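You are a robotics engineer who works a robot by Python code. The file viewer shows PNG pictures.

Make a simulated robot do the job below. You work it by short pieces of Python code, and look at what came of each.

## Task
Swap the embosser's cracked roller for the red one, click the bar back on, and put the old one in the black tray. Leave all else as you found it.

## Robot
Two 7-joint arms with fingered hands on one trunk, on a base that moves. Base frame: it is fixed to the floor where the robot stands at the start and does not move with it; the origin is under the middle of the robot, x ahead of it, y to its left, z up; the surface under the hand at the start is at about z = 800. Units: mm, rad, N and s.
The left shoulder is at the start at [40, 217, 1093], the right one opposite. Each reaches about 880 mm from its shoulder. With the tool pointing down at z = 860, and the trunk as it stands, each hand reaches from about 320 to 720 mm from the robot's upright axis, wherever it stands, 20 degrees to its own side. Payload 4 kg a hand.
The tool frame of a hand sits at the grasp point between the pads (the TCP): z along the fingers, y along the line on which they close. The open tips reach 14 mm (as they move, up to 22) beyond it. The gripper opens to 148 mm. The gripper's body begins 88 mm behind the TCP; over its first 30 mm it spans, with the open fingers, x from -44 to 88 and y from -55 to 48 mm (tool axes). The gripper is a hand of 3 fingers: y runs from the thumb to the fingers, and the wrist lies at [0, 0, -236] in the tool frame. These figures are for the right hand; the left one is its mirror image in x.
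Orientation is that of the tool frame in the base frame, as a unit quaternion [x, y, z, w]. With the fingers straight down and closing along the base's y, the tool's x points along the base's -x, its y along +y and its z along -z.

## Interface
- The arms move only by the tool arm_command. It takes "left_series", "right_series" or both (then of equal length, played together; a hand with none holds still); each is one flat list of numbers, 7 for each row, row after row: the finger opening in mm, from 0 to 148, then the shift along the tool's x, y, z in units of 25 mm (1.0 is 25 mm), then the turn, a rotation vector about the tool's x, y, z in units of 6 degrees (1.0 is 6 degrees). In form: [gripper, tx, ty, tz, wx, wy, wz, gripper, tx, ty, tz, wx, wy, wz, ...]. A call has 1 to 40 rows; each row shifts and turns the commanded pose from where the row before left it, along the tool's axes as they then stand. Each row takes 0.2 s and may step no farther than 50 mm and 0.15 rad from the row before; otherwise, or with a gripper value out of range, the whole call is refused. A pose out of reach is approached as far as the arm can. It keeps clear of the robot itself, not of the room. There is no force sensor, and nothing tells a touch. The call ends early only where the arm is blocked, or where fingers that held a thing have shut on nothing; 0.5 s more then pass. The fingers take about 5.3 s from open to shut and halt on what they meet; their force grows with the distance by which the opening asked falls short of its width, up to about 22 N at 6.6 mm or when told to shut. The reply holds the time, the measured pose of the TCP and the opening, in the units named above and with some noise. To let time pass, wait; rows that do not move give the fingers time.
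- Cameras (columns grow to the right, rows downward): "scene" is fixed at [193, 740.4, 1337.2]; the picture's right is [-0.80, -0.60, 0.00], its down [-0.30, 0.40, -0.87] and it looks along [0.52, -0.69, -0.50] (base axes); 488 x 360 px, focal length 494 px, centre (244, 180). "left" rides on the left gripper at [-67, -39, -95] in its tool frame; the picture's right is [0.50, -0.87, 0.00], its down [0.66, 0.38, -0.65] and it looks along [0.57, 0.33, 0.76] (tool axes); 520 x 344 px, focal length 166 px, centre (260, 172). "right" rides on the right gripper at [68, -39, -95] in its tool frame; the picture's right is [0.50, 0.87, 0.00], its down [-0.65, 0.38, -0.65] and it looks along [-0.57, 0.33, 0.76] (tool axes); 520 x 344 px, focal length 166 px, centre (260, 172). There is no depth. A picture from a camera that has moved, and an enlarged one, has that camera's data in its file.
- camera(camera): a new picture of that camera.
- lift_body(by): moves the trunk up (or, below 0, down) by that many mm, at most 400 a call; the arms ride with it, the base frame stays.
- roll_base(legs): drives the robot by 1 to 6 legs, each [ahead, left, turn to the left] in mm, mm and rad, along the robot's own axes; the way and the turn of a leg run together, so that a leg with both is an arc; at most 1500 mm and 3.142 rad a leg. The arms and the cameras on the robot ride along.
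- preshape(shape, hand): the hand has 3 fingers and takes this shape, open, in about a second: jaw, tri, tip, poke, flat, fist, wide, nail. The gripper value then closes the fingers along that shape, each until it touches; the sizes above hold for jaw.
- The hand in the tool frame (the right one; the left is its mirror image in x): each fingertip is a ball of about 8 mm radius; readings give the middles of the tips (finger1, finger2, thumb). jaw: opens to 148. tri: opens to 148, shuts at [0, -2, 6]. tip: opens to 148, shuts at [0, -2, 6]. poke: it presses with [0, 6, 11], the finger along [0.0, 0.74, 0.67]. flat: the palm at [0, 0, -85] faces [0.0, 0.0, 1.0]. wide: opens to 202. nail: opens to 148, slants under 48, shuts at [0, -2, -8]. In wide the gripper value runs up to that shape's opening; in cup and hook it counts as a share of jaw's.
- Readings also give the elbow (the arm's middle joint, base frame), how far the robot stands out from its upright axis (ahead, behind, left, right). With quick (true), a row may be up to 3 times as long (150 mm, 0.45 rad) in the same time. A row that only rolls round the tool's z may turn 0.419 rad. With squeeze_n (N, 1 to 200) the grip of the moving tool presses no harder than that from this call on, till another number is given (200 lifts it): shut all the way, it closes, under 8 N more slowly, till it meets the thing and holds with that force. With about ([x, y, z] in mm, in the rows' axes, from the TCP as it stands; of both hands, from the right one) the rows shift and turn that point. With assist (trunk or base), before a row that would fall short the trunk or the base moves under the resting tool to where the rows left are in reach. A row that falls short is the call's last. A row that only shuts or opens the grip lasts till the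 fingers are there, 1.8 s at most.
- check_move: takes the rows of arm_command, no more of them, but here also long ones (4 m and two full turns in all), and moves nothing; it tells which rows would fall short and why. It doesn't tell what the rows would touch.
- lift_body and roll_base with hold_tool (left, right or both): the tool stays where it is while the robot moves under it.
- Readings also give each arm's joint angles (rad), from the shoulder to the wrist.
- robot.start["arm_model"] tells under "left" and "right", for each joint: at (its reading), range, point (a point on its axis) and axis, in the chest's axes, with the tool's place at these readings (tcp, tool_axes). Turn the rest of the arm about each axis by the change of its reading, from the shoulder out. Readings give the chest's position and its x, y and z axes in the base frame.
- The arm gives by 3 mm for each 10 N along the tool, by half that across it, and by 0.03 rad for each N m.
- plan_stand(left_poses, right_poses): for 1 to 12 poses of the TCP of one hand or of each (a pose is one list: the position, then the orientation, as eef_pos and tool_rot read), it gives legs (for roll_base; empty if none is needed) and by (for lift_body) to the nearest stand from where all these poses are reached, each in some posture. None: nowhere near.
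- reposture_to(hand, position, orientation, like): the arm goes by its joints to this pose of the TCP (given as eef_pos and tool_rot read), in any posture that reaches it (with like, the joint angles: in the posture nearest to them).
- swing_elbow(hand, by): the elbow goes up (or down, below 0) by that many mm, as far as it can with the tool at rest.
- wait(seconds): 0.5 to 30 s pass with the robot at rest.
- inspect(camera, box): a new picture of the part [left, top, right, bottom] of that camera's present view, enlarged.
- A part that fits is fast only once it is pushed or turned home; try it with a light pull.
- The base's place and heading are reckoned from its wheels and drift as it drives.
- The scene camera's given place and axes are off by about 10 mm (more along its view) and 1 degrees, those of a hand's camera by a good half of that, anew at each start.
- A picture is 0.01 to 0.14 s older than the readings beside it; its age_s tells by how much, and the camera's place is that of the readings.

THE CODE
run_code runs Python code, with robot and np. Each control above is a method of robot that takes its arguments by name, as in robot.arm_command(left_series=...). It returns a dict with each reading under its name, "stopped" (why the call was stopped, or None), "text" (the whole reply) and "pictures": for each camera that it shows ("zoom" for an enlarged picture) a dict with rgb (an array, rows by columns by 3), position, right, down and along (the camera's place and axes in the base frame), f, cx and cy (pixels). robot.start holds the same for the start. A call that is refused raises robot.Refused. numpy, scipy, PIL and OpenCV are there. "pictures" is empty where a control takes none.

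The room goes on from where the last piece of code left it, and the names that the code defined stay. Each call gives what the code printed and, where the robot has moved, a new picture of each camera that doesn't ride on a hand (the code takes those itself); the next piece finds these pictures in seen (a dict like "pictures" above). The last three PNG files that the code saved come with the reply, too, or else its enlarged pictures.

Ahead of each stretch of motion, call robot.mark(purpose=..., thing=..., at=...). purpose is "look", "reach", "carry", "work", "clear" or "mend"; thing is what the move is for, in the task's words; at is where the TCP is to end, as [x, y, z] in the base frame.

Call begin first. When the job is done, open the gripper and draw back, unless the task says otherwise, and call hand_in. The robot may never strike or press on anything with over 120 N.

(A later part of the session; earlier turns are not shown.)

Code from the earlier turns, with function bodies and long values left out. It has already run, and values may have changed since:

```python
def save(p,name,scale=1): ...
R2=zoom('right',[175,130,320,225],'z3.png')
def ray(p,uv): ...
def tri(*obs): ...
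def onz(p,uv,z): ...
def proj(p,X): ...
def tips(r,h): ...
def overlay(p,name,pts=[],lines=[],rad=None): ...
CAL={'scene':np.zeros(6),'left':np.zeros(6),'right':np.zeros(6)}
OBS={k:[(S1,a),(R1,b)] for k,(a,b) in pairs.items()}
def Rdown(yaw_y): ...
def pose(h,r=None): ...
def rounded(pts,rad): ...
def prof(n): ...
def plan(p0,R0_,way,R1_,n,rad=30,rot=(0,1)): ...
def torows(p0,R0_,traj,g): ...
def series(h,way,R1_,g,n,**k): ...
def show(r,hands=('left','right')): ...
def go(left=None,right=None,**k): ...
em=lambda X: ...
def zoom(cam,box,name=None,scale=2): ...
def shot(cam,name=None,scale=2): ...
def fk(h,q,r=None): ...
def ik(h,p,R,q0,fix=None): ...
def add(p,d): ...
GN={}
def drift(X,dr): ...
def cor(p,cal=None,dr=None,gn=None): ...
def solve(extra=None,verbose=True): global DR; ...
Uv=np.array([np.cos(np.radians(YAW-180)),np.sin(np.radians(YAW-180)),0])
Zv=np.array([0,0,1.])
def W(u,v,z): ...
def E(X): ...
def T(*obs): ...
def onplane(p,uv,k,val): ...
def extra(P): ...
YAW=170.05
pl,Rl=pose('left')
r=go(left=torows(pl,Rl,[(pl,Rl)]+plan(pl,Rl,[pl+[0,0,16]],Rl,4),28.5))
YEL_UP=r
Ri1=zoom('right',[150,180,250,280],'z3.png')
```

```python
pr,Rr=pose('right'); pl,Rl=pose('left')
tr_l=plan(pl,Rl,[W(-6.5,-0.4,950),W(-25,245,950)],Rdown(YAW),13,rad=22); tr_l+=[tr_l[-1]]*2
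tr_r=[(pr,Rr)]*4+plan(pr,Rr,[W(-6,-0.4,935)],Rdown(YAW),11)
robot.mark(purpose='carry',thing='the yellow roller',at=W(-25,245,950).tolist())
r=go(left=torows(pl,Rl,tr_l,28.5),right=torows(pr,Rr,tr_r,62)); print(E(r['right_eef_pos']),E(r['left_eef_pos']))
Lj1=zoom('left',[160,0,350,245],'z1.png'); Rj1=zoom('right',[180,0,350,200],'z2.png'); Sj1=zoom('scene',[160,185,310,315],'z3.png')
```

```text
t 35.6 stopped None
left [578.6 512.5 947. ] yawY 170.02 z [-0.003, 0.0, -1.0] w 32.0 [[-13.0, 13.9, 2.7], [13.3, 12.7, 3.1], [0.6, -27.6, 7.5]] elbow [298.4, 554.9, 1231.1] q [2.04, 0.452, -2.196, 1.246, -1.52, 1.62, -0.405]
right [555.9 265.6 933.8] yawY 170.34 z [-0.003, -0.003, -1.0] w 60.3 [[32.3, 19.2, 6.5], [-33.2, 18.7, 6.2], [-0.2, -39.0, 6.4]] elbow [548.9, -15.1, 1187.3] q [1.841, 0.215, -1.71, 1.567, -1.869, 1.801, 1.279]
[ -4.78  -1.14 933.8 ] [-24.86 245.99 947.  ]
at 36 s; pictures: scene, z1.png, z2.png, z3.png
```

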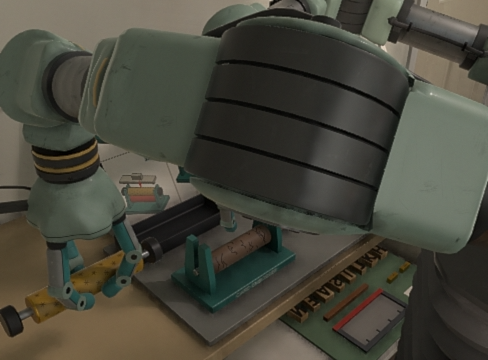

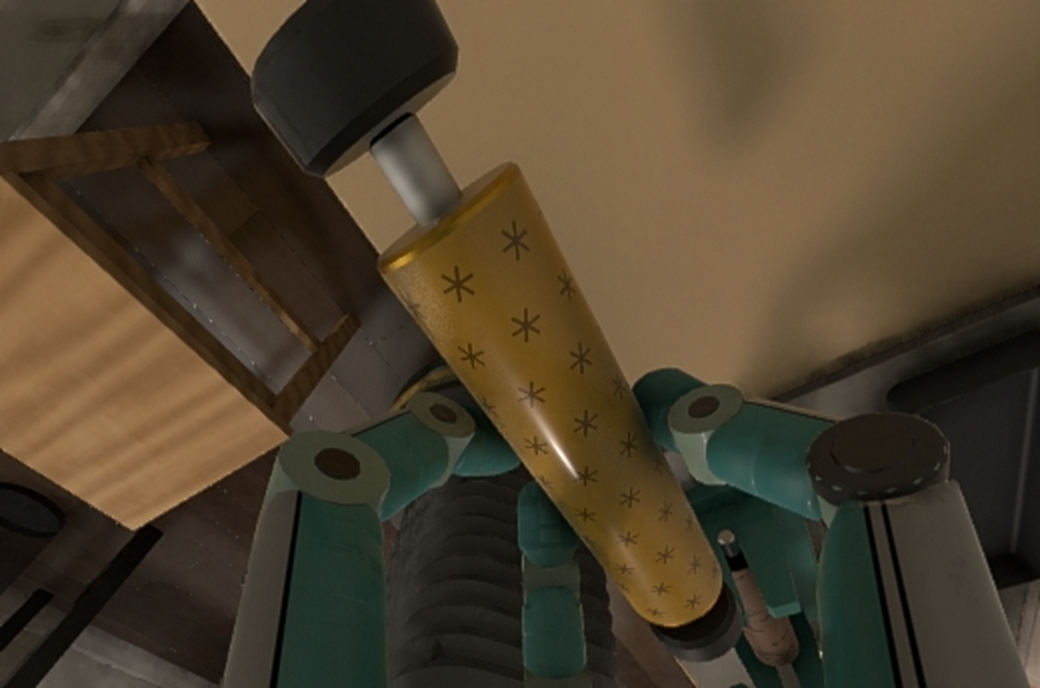

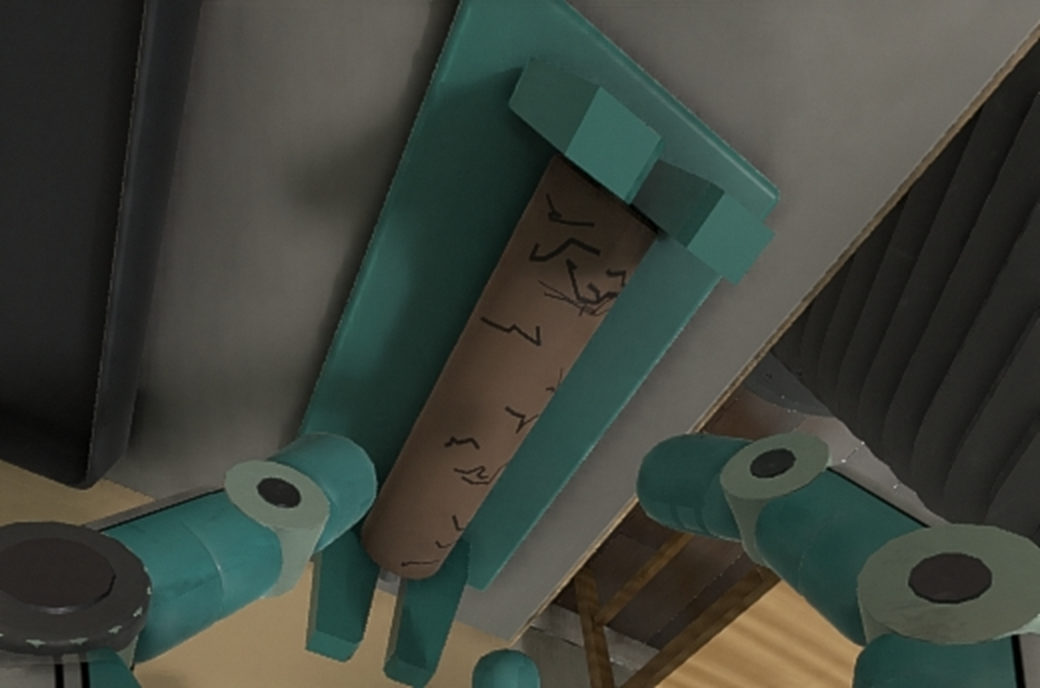

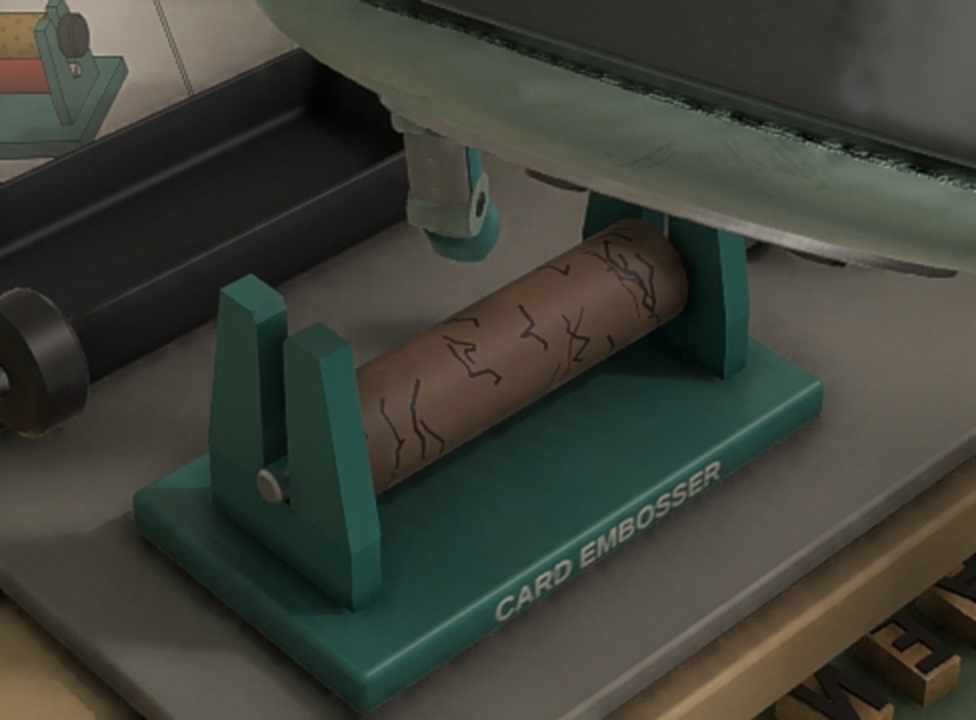

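```python
Rj1['grp']='Rj'
add(Rj1,{'k+-o':(599,87),'k+-i':(563,153),'k--o':(774,235),'k--i':(738,285),'k++o':(308,648),'k++i':(308,652),'k-+i':(425,688),'base--':(777,197),'base-+':(486,587),'mat-+':(509,640)})
OBS['k++o'].pop(); OBS['k-+i'].pop()
P=solve(extra,verbose=False)
for c in CAL: print(c,CAL[c][:3],np.degrees(CAL[c][3:]))
print(GN['Rj'][:3],np.degrees(GN['Rj'][3:]))
for k in P:
    if k[0]=='k' or k[:2]=='tr' or k[0]=='r': print(k,E(P[k]),tri(*[(cor(p),uv) for p,uv in OBS[k]])[1])
pr,Rr=pose('right'); G=W(-6.2,-0.4,855.0)
robot.mark(purpose='reach',thing='the cracked roller',at=G.tolist())
tr_r=plan(pr,Rr,[G],Rdown(YAW),8)
r=go(right=torows(pr,Rr,tr_r,60)+[32,0,0,0,0,0,0],squeeze_n=12); print(E(r['right_eef_pos']))
OLD_GRASP=r
Rk1=zoom('right',[170,0,360,245],'z1.png'); Sk1=zoom('scene',[160,185,310,315],'z2.png'); Lk1=zoom('left',[290,170,400,290],'z3.png')
```

```text
scene [-6.45  9.79 -6.1 ] [-0.23  0.9  -0.11]
left [-8.71  4.59 -3.62] [ 0.38 -0.22 -0.3 ]
right [-1.21 -1.26  2.33] [-0.5   0.35  0.02]
[ 0.8  -0.26  0.27] [-0.04  0.09  0.21]
redax+ [ 155.67 -156.18  827.84] [0.3, 0.4, 0.4]
tr+- [178.53 -85.27 841.21] [0.8, 0.8]
tr++ [179.83 106.18 840.11] [0.4, 0.6, 0.8, 1.0]
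tr-+ [110.22 105.65 840.38] [1.1, 0.1, 1.9, 0.9]
k++o [ 20.47  76.43 904.57] [0.3, 0.1, 0.3]
k++i [ 20.2   67.94 904.97] [1.5, 2.0, 2.0]
k-+o [-19.4   76.43 904.55] [0.1, 0.1, 0.1]
k-+i [-19.54  66.46 904.55] [0.1, 0.1]
k+-i [ 20.68 -65.61 904.5 ] [0.1, 0.2, 0.2]
k+-o [ 20.51 -75.43 904.52] [0.1, 0.2, 0.2]
k--i [-19.55 -65.86 904.47] [0.3, 0.2, 0.4, 0.1]
k--o [-19.6  -75.38 904.5 ] [0.1, 0.3, 0.5, 0.6]
tr-- [108.27 -88.79 841.31] [0.4, 0.4]
t 38.6 stopped None
right [554.  266.7 855.7] yawY 170.34 z [-0.003, -0.003, -1.0] w 39.7 [[17.6, 12.6, 4.3], [-17.0, 13.0, 4.2], [0.0, -28.8, 6.0]] elbow [559.5, -10.7, 1132.2] q [1.702, 0.213, -1.759, 1.6, -1.96, 1.688, 1.37]
[ -6.84  -0.38 855.7 ]
at 39 s; pictures: scene, z1.png, z2.png, z3.png
```

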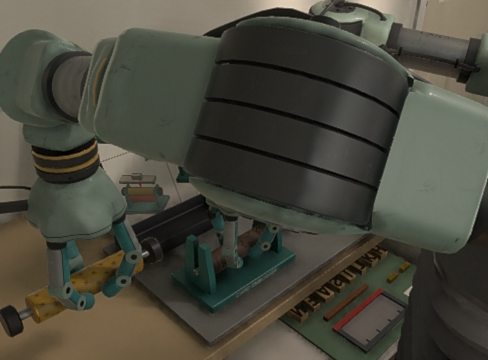

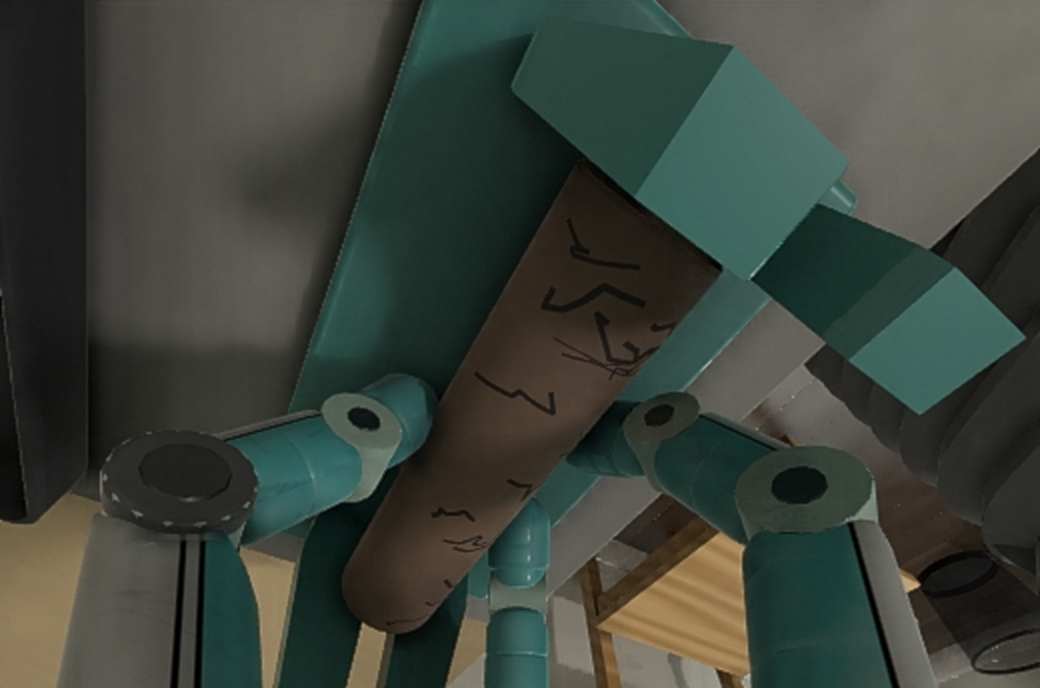

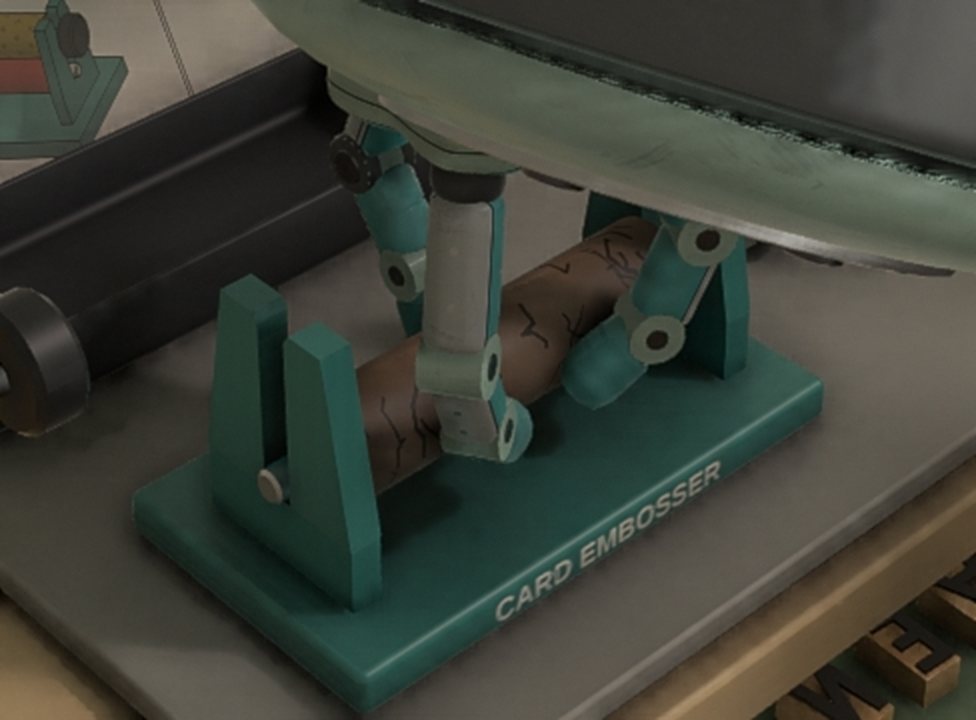

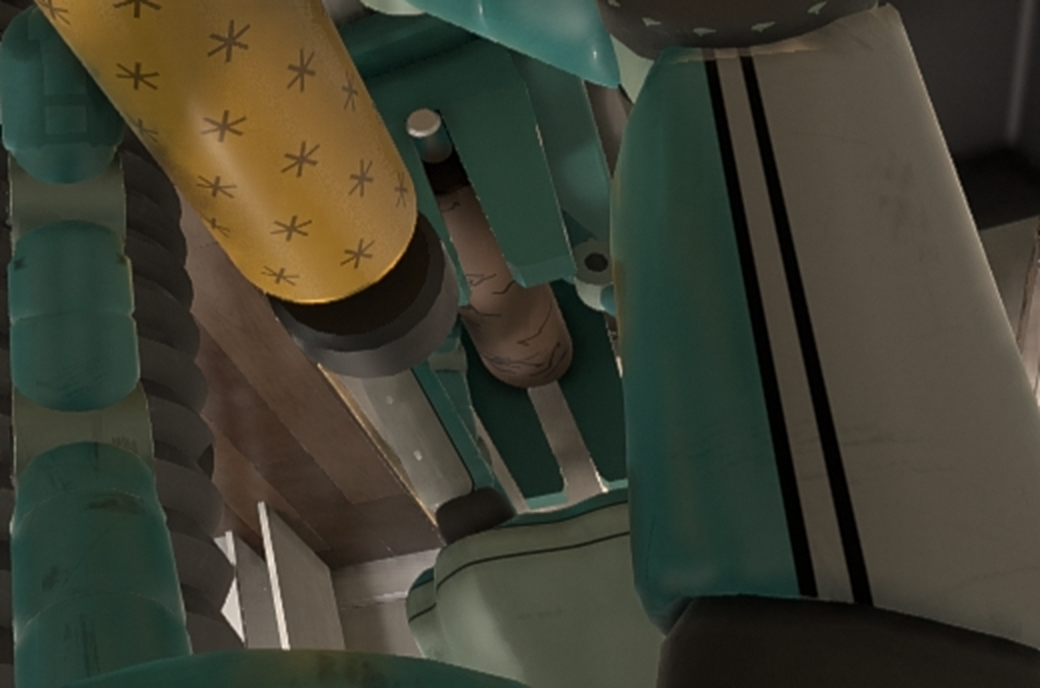

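```python
OBS['k++i'].pop(); Rk1['grp']='Rk'
add(Rj1,{'k++o':(307,651)})
add(Rk1,{'k+-o':(733,45),'k+-i':(635,195),'k--o':(1027,338),'k--i':(921,415)})
pr,Rr=pose('right')
robot.mark(purpose='carry',thing='the cracked roller',at=W(137,8,835).tolist())
r=go(right=series('right',[W(-6.6,-0.2,918)],None,32,9)); print(E(r['right_eef_pos']))
OLD_UP=r
Rl1=zoom('right',[170,0,360,245],'z1.png'); Sl1=zoom('scene',[160,185,310,315],'z2.png'); Ll1=zoom('left',[290,170,400,290],'z3.png')
Rl2=zoom('right',[260,10,370,120]); Rl3=zoom('right',[180,180,250,250])
```

```text
t 40.8 stopped None
right [553.6 267.2 917.8] yawY 170.34 z [-0.003, -0.003, -1.0] w 39.2 [[18.6, 11.8, 3.7], [-18.3, 12.1, 4.5], [-0.2, -29.9, 5.6]] elbow [552.1, -13.5, 1177.8] q [1.813, 0.213, -1.721, 1.578, -1.885, 1.775, 1.304]
[ -7.32   0.04 917.8 ]
at 41 s; pictures: scene, z1.png, z2.png, z3.png
```

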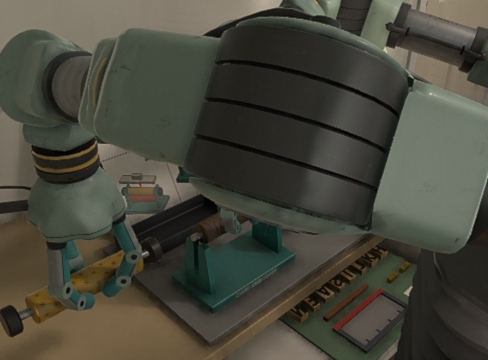

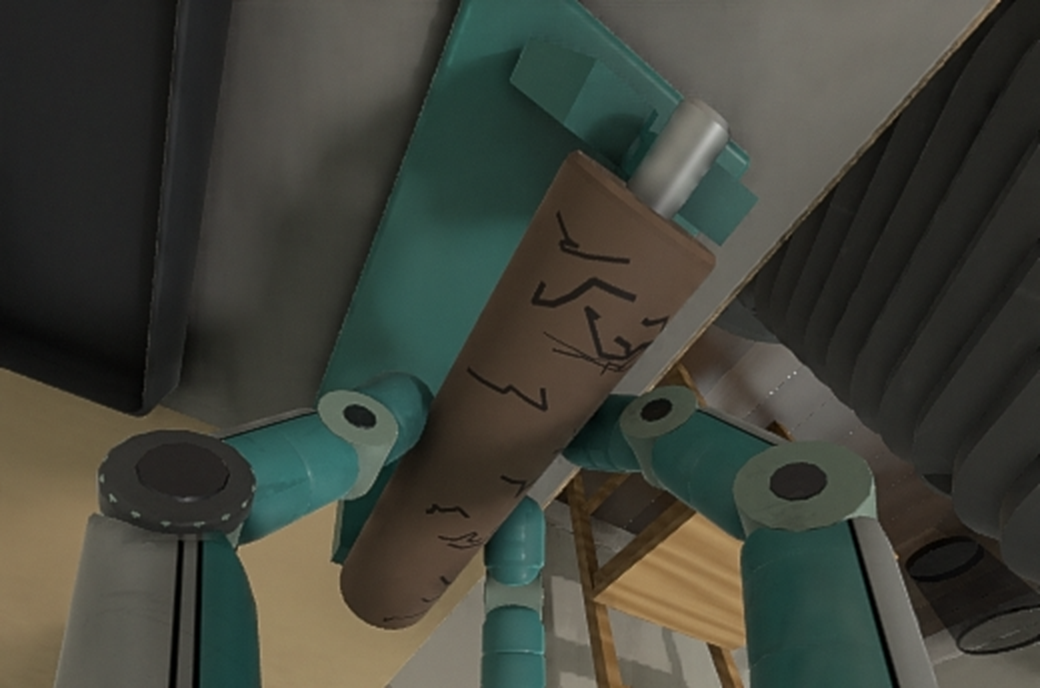

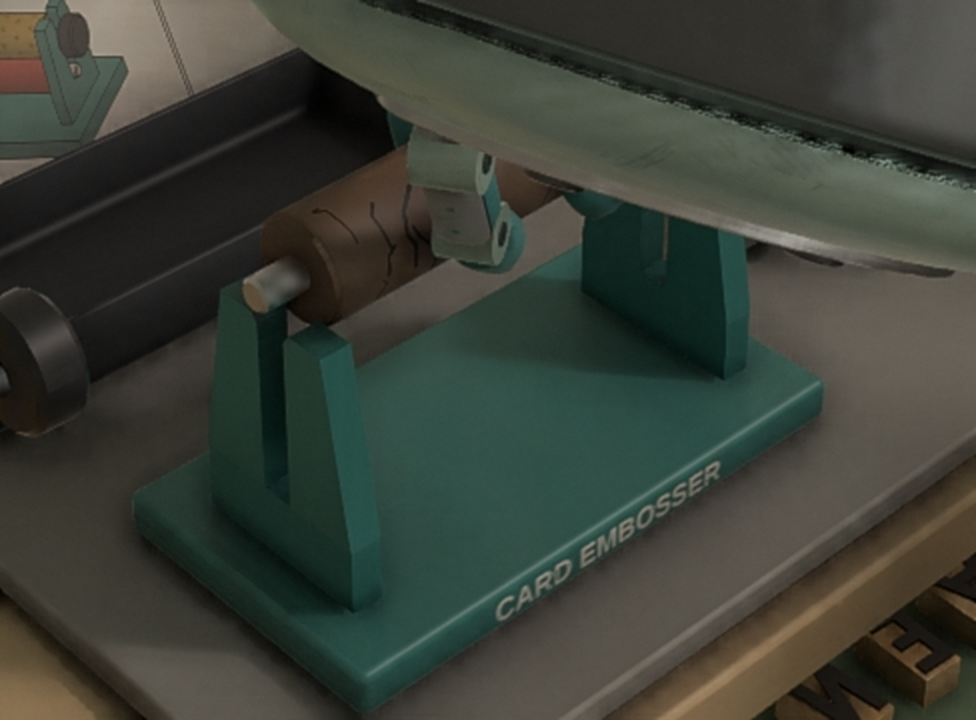

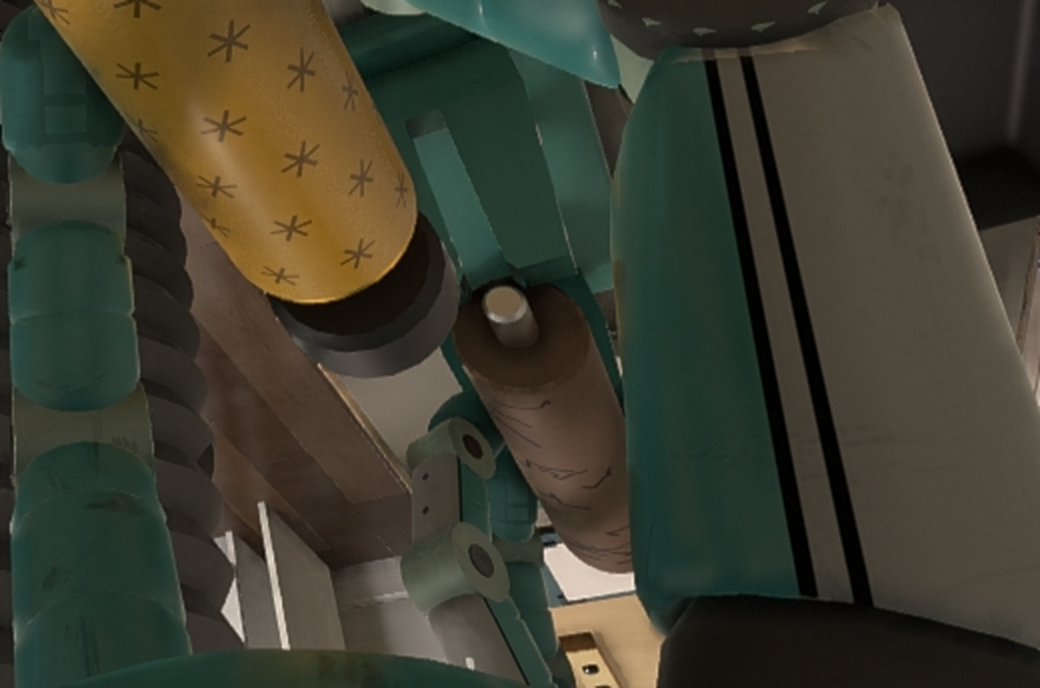

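```python
P=solve(extra,verbose=False)
for c in CAL: print(c,CAL[c][:3],np.degrees(CAL[c][3:]))
for g in ('Rj','Rk','Lf'): print(g,GN[g][:3],np.degrees(GN[g][3:]))
for k in P:
    if k[0]=='k' or k[:2]=='tr' or k[0]=='r': print(k,E(P[k]),tri(*[(cor(p),uv) for p,uv in OBS[k]])[1])
print('old axle end',T((Sl1,(254,295)),(Ll1,(504,302))),T((Sk1,(269,486)),(Lk1,(423,123))))
# thumb outline of the left hand in Ri1 (plane v=0), relative to its TCP
t0=E(YEL_UP['left_eef_pos'])
for uv in [(385,325),(350,338),(303,390),(280,410),(268,435),(310,433)]: print(uv,onplane(Ri1,uv,1,-0.4-(8 if uv[1]>400 else 0))-t0)
for uv in [(590,362),(625,380),(640,400),(672,435),(700,490)]: print(uv,onplane(Ri1,uv,1,-22 if uv[1]<420 else -28)-t0)
St=zoom('scene',[105,185,235,275],'z1.png'); Rt=zoom('right',[50,0,200,170],'z2.png'); Lt=zoom('left',[360,90,520,240],'z3.png')
```

```text
scene [-5.95 10.83 -5.41] [-0.16  0.88 -0.08]
left [-8.24  4.79 -3.  ] [ 0.4  -0.31 -0.34]
right [-1.08 -0.63  1.85] [-0.41  0.36 -0.03]
Rj [ 0.55  0.3  -0.25] [-0.08  0.06  0.12]
Rk [ 0.13 -0.16 -0.12] [ 0.01  0.01 -0.01]
Lf [-0.49  0.24  0.05] [-0.08 -0.09 -0.03]
redax+ [ 155.48 -156.24  828.01] [0.3, 0.4, 0.4]
tr+- [178.24 -85.32 841.39] [0.8, 0.8]
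tr++ [179.39 106.05 840.22] [0.4, 0.6, 0.8, 1.0]
tr-+ [109.84 105.56 840.42] [1.1, 0.1, 2.0, 1.0]
k++o [ 20.26  76.16 904.18] [0.5, 0.2, 0.2, 0.3]
k++i [ 20.46  66.1  904.12] [0.0, 0.0]
k-+o [-19.51  76.03 904.11] [0.0, 0.0, 0.0]
k-+i [-19.61  66.05 904.11] [0.0, 0.0]
k+-i [ 20.51 -65.5  904.09] [0.1, 0.4, 0.5, 0.2]
k+-o [ 20.41 -75.41 904.09] [0.1, 0.4, 0.4, 0.1]
k--i [-19.87 -65.57 904.13] [0.5, 0.1, 0.5, 0.1, 0.3]
k--o [-19.9  -75.33 904.15] [0.3, 0.3, 0.5, 0.5, 0.0]
tr-- [108.05 -88.8  841.5 ] [0.4, 0.4]
old axle end (array([  3.14,  78.48, 913.47]), [0.3, 0.3]) (array([  1.38,  78.11, 852.03]), [0.4, 0.4])
(385, 325) [ 29.03   0.01 -16.85]
(350, 338) [ 35.02   0.01 -11.91]
(303, 390) [39.86  0.01  1.64]
(280, 410) [42.41 -7.99 10.2 ]
(268, 435) [42.59 -7.99 15.46]
(310, 433) [35.32 -7.99 13.36]
(590, 362) [-14.42 -21.59  -9.01]
(625, 380) [-23.17 -21.59  -6.94]
(640, 400) [-27.5  -21.59  -3.25]
(672, 435) [-34.47 -27.59   5.73]
(700, 490) [-42.69 -27.59  15.94]
at 41 s; pictures: z1.png, z2.png, z3.png
```

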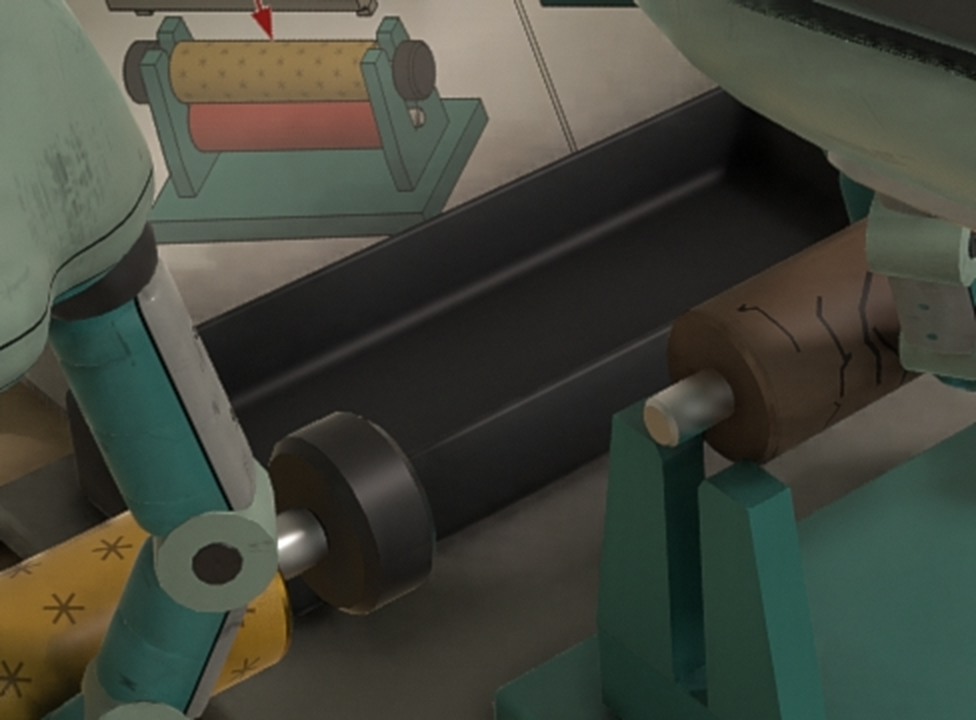

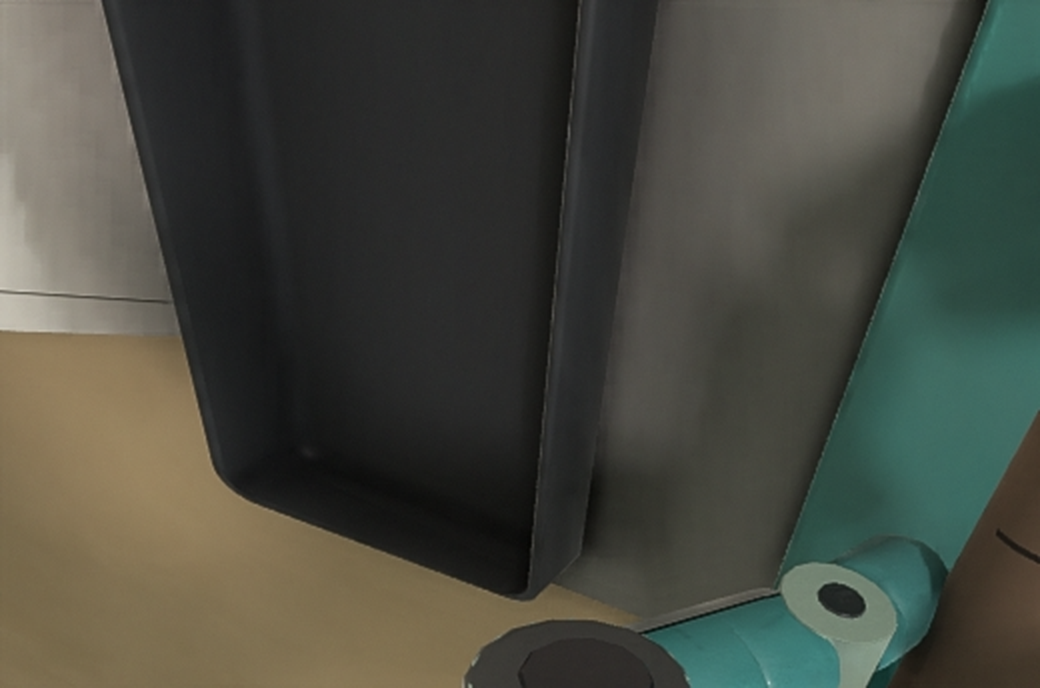

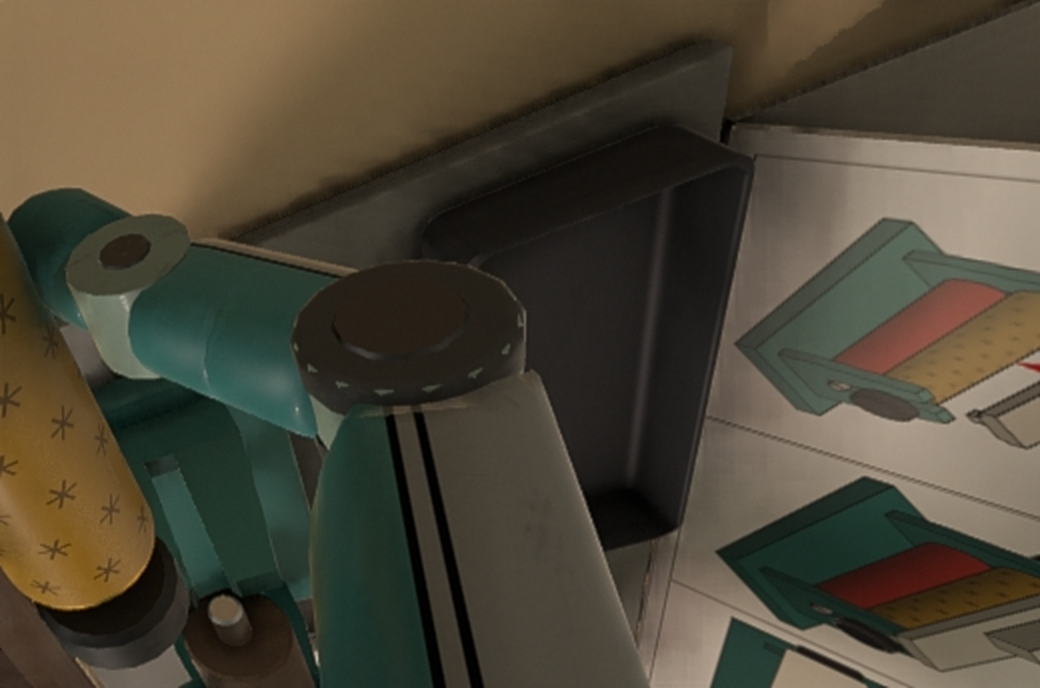

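```python
ni=[onplane(Rt,uv,2,841) for uv in [(579,0),(533,560)]]; fi=[onplane(Rt,uv,2,841) for uv in [(119,0),(222,450)]]; fo=[onplane(Rt,uv,2,841) for uv in [(102,0),(208,450)]]
print(ni,fi,fo,[onplane(St,uv,2,841) for uv in [(200,324),(700,93)]])
uc=(np.mean([x[0] for x in ni])+np.mean([x[0] for x in fi]))/2; print(uc)
s=series('right',[W(-7,0,935),W(uc-6.5,8,925),W(uc-6.5,8,842)],Rdown(YAW),32,14,rad=40)
c=robot.check_move(right_series=s); print(c['text'])
if 'every row is in reach' in c['text'] and abs(uc-143.7)<3:
    r=go(right=s); print(E(r['right_eef_pos']))
    Rm1=zoom('right',[140,0,400,245],'z1.png'); Sm1=zoom('scene',[105,185,235,275],'z2.png'); Lm1=zoom('left',[400,110,520,230],'z3.png')
```

```text
[array([109.83, -36.95, 841.  ]), array([109.02,  90.6 , 841.  ])] [array([178.57,   3.58, 841.  ]), array([178.21,  94.79, 841.  ])] [array([181.1 ,   5.08, 841.  ]), array([181.22,  96.55, 841.  ])] [array([180.75,  73.18, 841.  ]), array([181.08, -72.78, 841.  ])]
143.90695622175008
every row is in reach
right fingertips at the last pose, as now bent (base frame): [[683.0, 234.0, 838.0], [689.0, 269.0, 838.0], [727.0, 244.0, 836.0]]
t 44.0 stopped None
right [699.1 249.6 841.8] yawY 169.70 z [0.0, 0.003, -1.0] w 39.2 [[18.6, 11.8, 3.7], [-18.3, 12.1, 4.5], [-0.2, -29.9, 5.6]] elbow [555.2, 7.1, 1122.3] q [1.665, 0.162, -1.838, 1.002, -1.868, 1.684, 0.826]
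[139.04   7.72 841.8 ]
at 44 s; pictures: scene, z1.png, z2.png, z3.png
```

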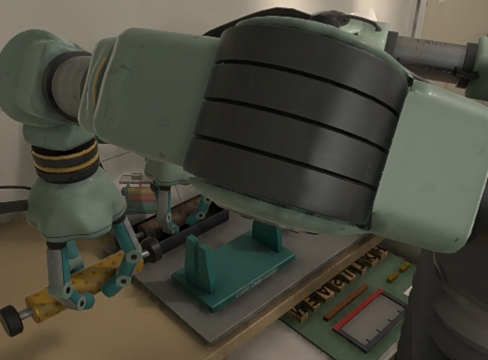

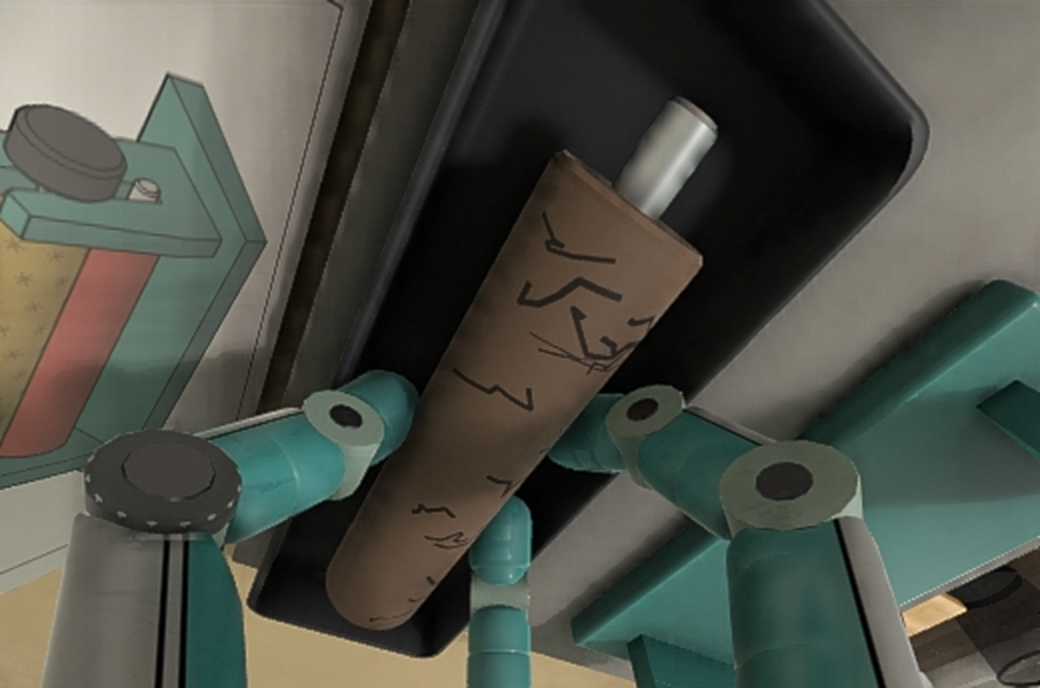

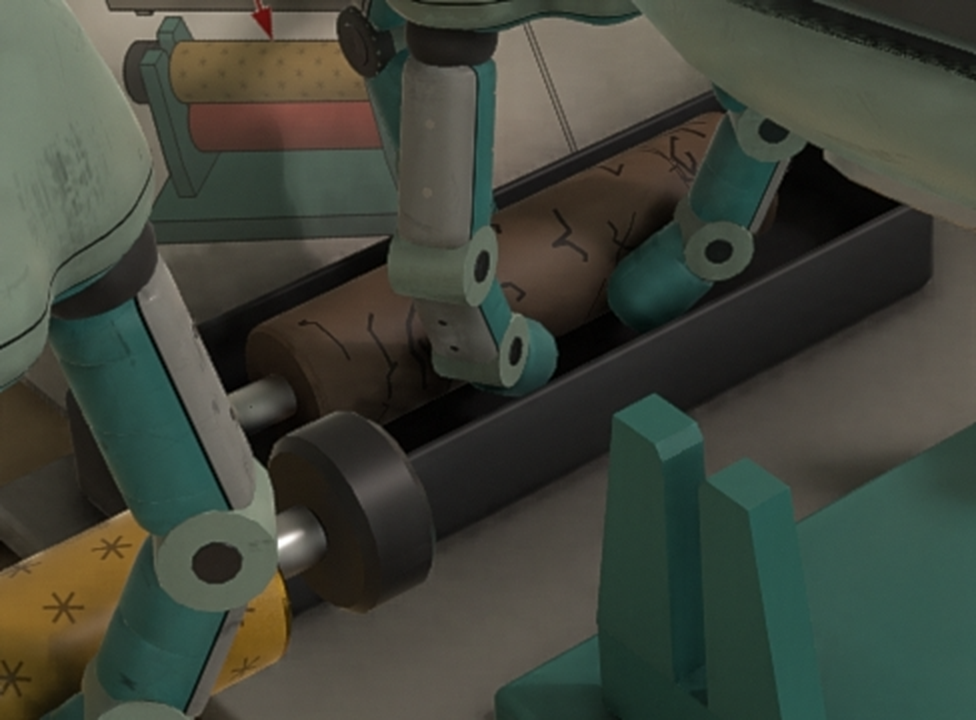

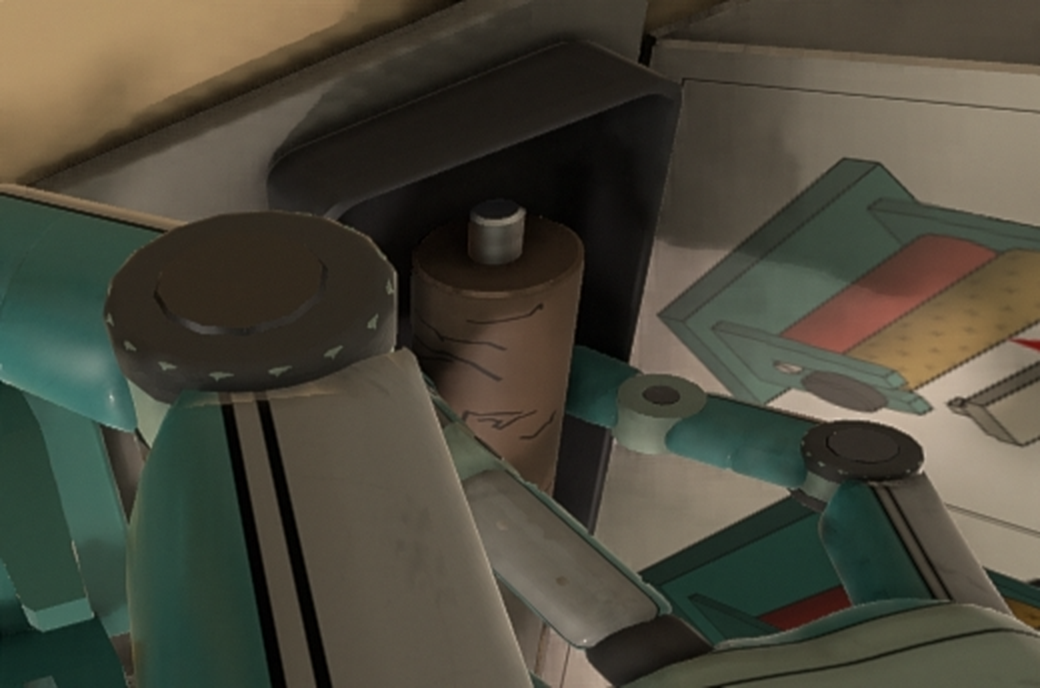

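```python
print(onplane(R2,(86,119),2,828))
pr,Rr=pose('right'); p1=pr-1.5*Uv-2*Zv
r=go(right=torows(pr,Rr,[(p1,Rr)],32)+[46,0,0,0,0,0,0]); print(E(r['right_eef_pos']))
Rn1=zoom('right',[140,0,400,245],'z1.png'); Sn1=zoom('scene',[105,185,235,275],'z2.png')
```

```text
[ 157.46 -313.41  828.  ]
t 45.3 stopped None
right [695.9 250.4 839.6] yawY 169.70 z [0.0, 0.003, -1.0] w 46.5 [[19.8, 12.6, 4.2], [-20.7, 13.0, 3.9], [-0.1, -33.0, 4.7]] elbow [556.2, 5.5, 1120.4] q [1.662, 0.164, -1.838, 1.011, -1.869, 1.679, 0.834]
[135.75   7.96 839.6 ]
at 45 s; pictures: scene, z1.png, z2.png
```

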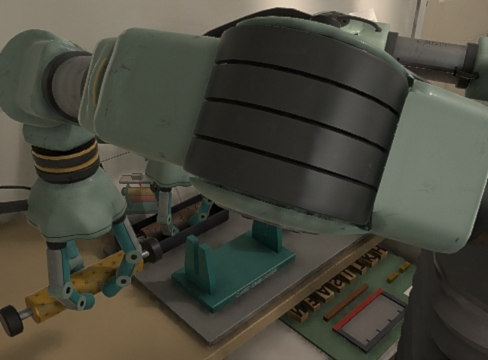

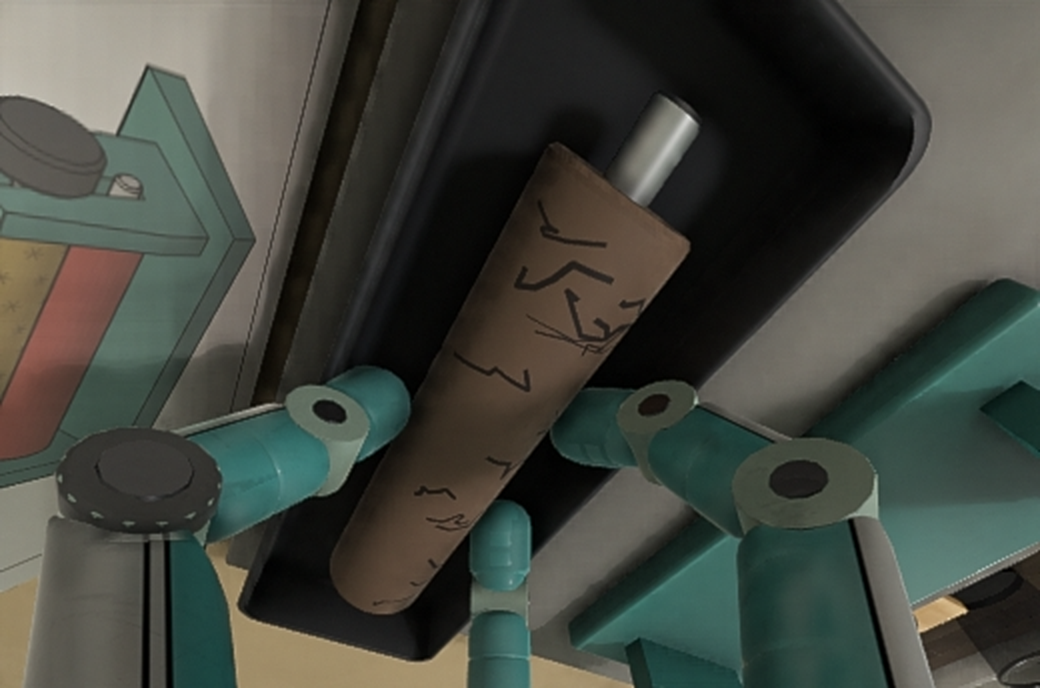

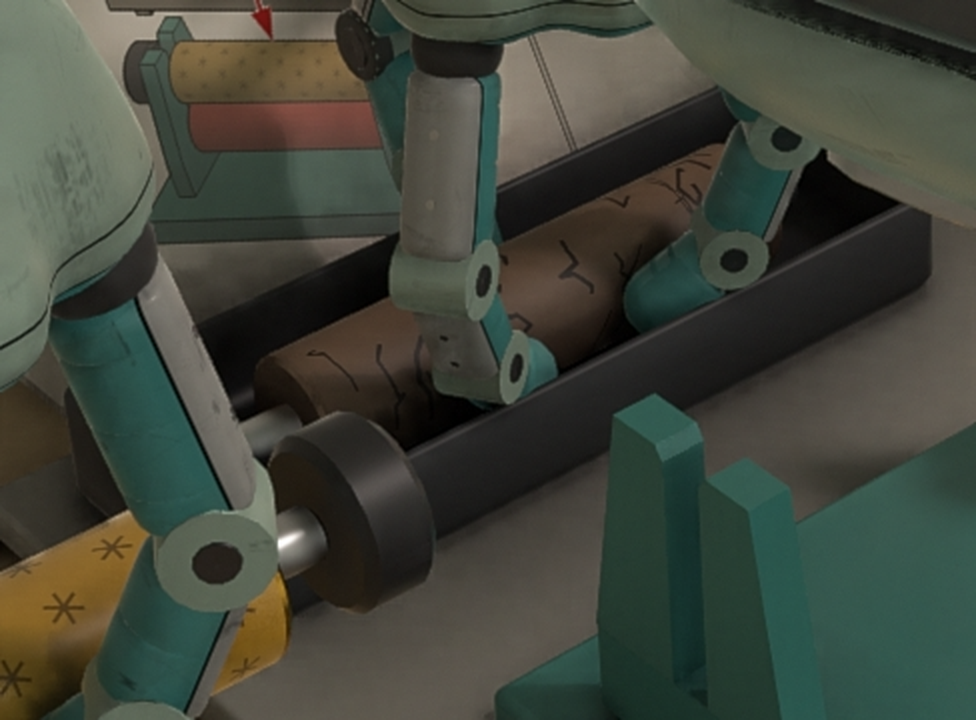

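```python
pr,Rr=pose('right')
robot.mark(purpose='reach',thing='the red roller',at=W(148,-235,831.5).tolist())
n=13
s=series('right',[pr+[0,0,55],W(148,-235,895),W(148,-235,870)],Rdown(YAW),[46,46]+[60]*(n-2),n,rad=30)
r=go(right=s); print(E(r['right_eef_pos']))
Ro1=zoom('right',[170,0,360,245],'z1.png'); Ro2=zoom('right',[250,0,360,110],'z2.png'); Ro3=zoom('right',[180,130,280,230],'z3.png')
```

```text
t 49.1 stopped None
right [667.4   8.7 870.5] yawY 169.70 z [0.0, 0.003, -1.0] w 59.0 [[32.4, 19.5, 6.6], [-32.9, 18.3, 6.1], [0.3, -38.0, 6.1]] elbow [532.8, -238.3, 1150.6] q [1.82, 0.838, -1.895, 1.723, -1.939, 1.684, 0.862]
[ 149.23 -235.04  870.5 ]
at 49 s; pictures: scene, z1.png, z2.png, z3.png
```

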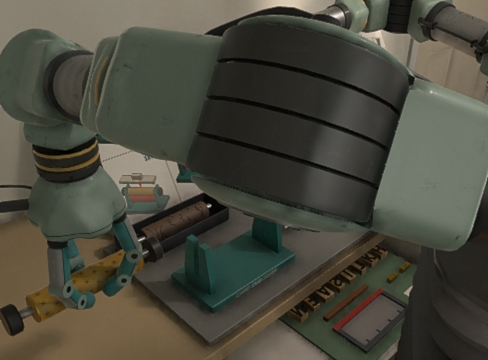

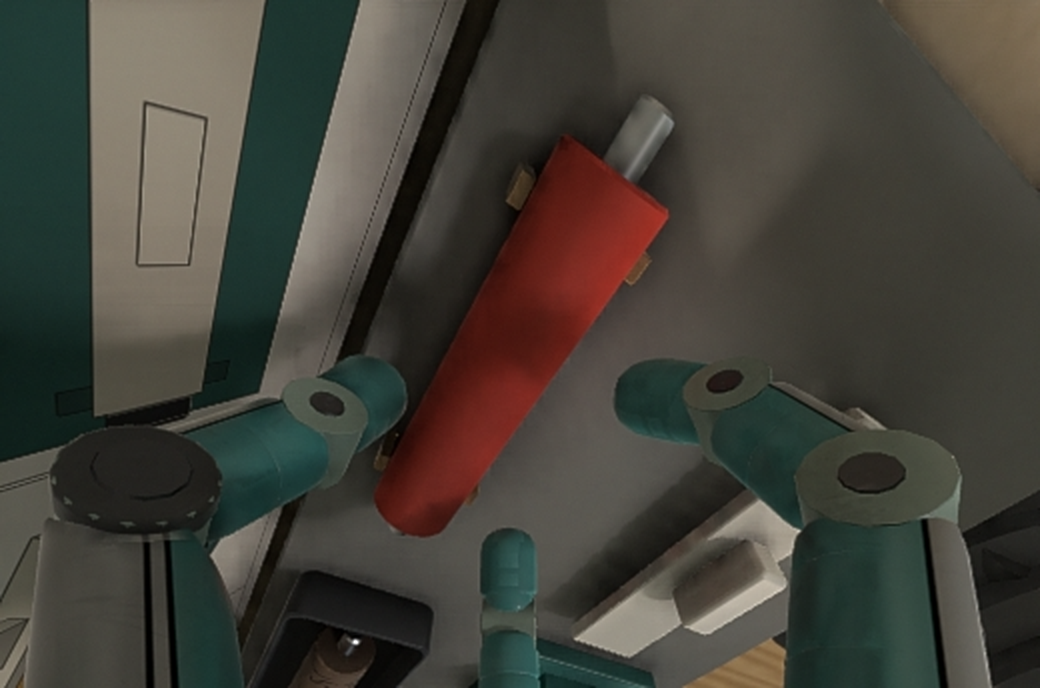

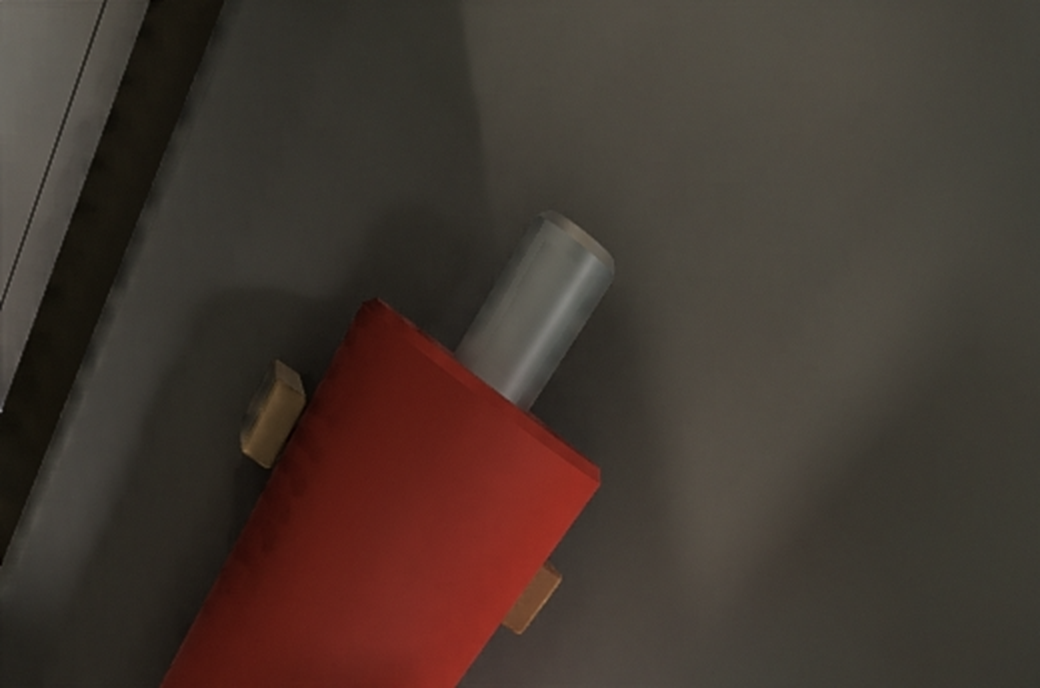

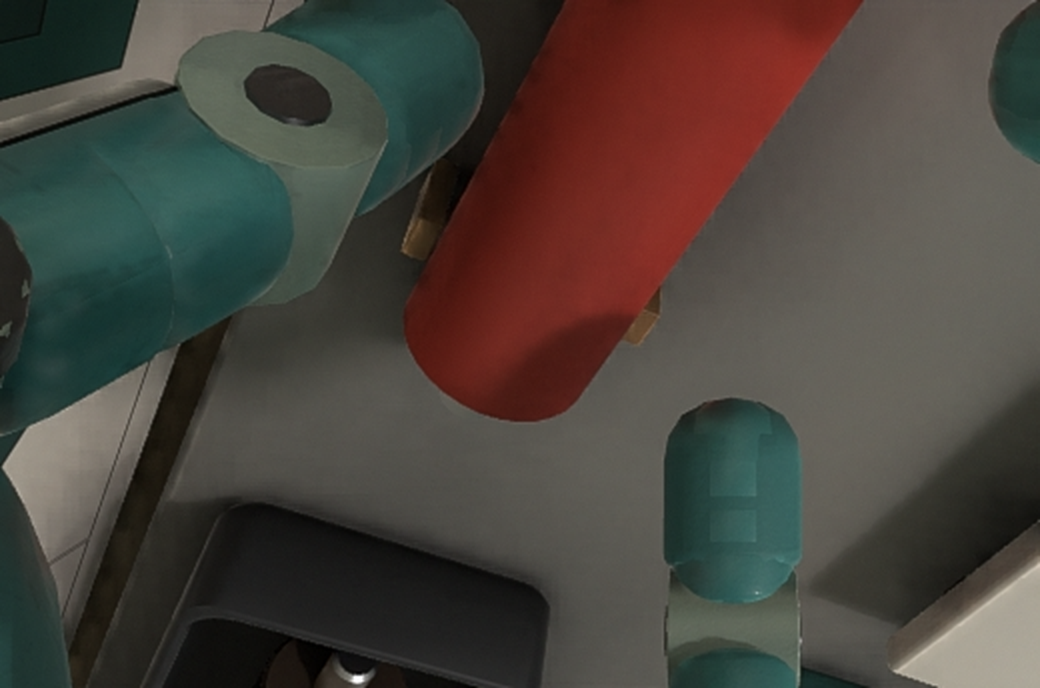

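```python
def mid(p,a,b,z):
    o,d1=ray(cor(p),a); o,d2=ray(cor(p),b); d=(d1+d2); d/=np.linalg.norm(d)
    X=o+d*(z-o[2])/d[2]; return E(X), np.linalg.norm(X-o)*np.linalg.norm(d1-d2)
print(mid(Ro2,(364,303),(600,485),828),mid(Ro2,(377,297),(600,468),828),onplane(Ro2,(582,236),2,828),mid(Ro3,(408,310),(580,398),828))
print('old, for comparison',mid(Rl1,(568,156),(713,268),914),mid(Rl1,(343,570),(428,614),914),onplane(Rl1,(711,113),2,914),E(OLD_UP['right_eef_pos']))
```

```text
(array([ 155.21, -298.17,  828.  ]), np.float64(32.287020140139965)) (array([ 155.3 , -299.37,  828.  ]), np.float64(30.28355883472359)) [ 155.3  -314.01  828.  ] (array([ 155.17, -165.69,  828.  ]), np.float64(31.8181514589034))
old, for comparison (array([  0.95, -62.71, 914.  ]), np.float64(32.78452122824702)) (array([ -0.51,  70.07, 914.  ]), np.float64(32.602888359657506)) [  0.87 -79.34 914.  ] [ -7.32   0.04 917.8 ]
at 49 s; pictures: none, as the robot has not moved
```

```python
pr,Rr=pose('right'); G=W(147.8,-234.7,831.0)
r=go(right=torows(pr,Rr,plan(pr,Rr,[G],Rdown(170.1),5),56)+[32,0,0,0,0,0,0],squeeze_n=12); print(E(r['right_eef_pos']))
RED_GRASP=r
Rp1=zoom('right',[170,0,360,245],'z1.png')
```

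```text
t 51.9 stopped None
right [665.3   9.4 830.5] yawY 170.18 z [0.003, -0.003, -1.0] w 39.6 [[16.8, 12.8, 3.3], [-16.7, 13.0, 4.2], [0.6, -30.1, 6.8]] elbow [536.3, -235.0, 1127.5] q [1.737, 0.834, -1.901, 1.73, -1.981, 1.611, 0.909]
[ 147.04 -234.71  830.5 ]
at 52 s; pictures: scene, z1.png
```

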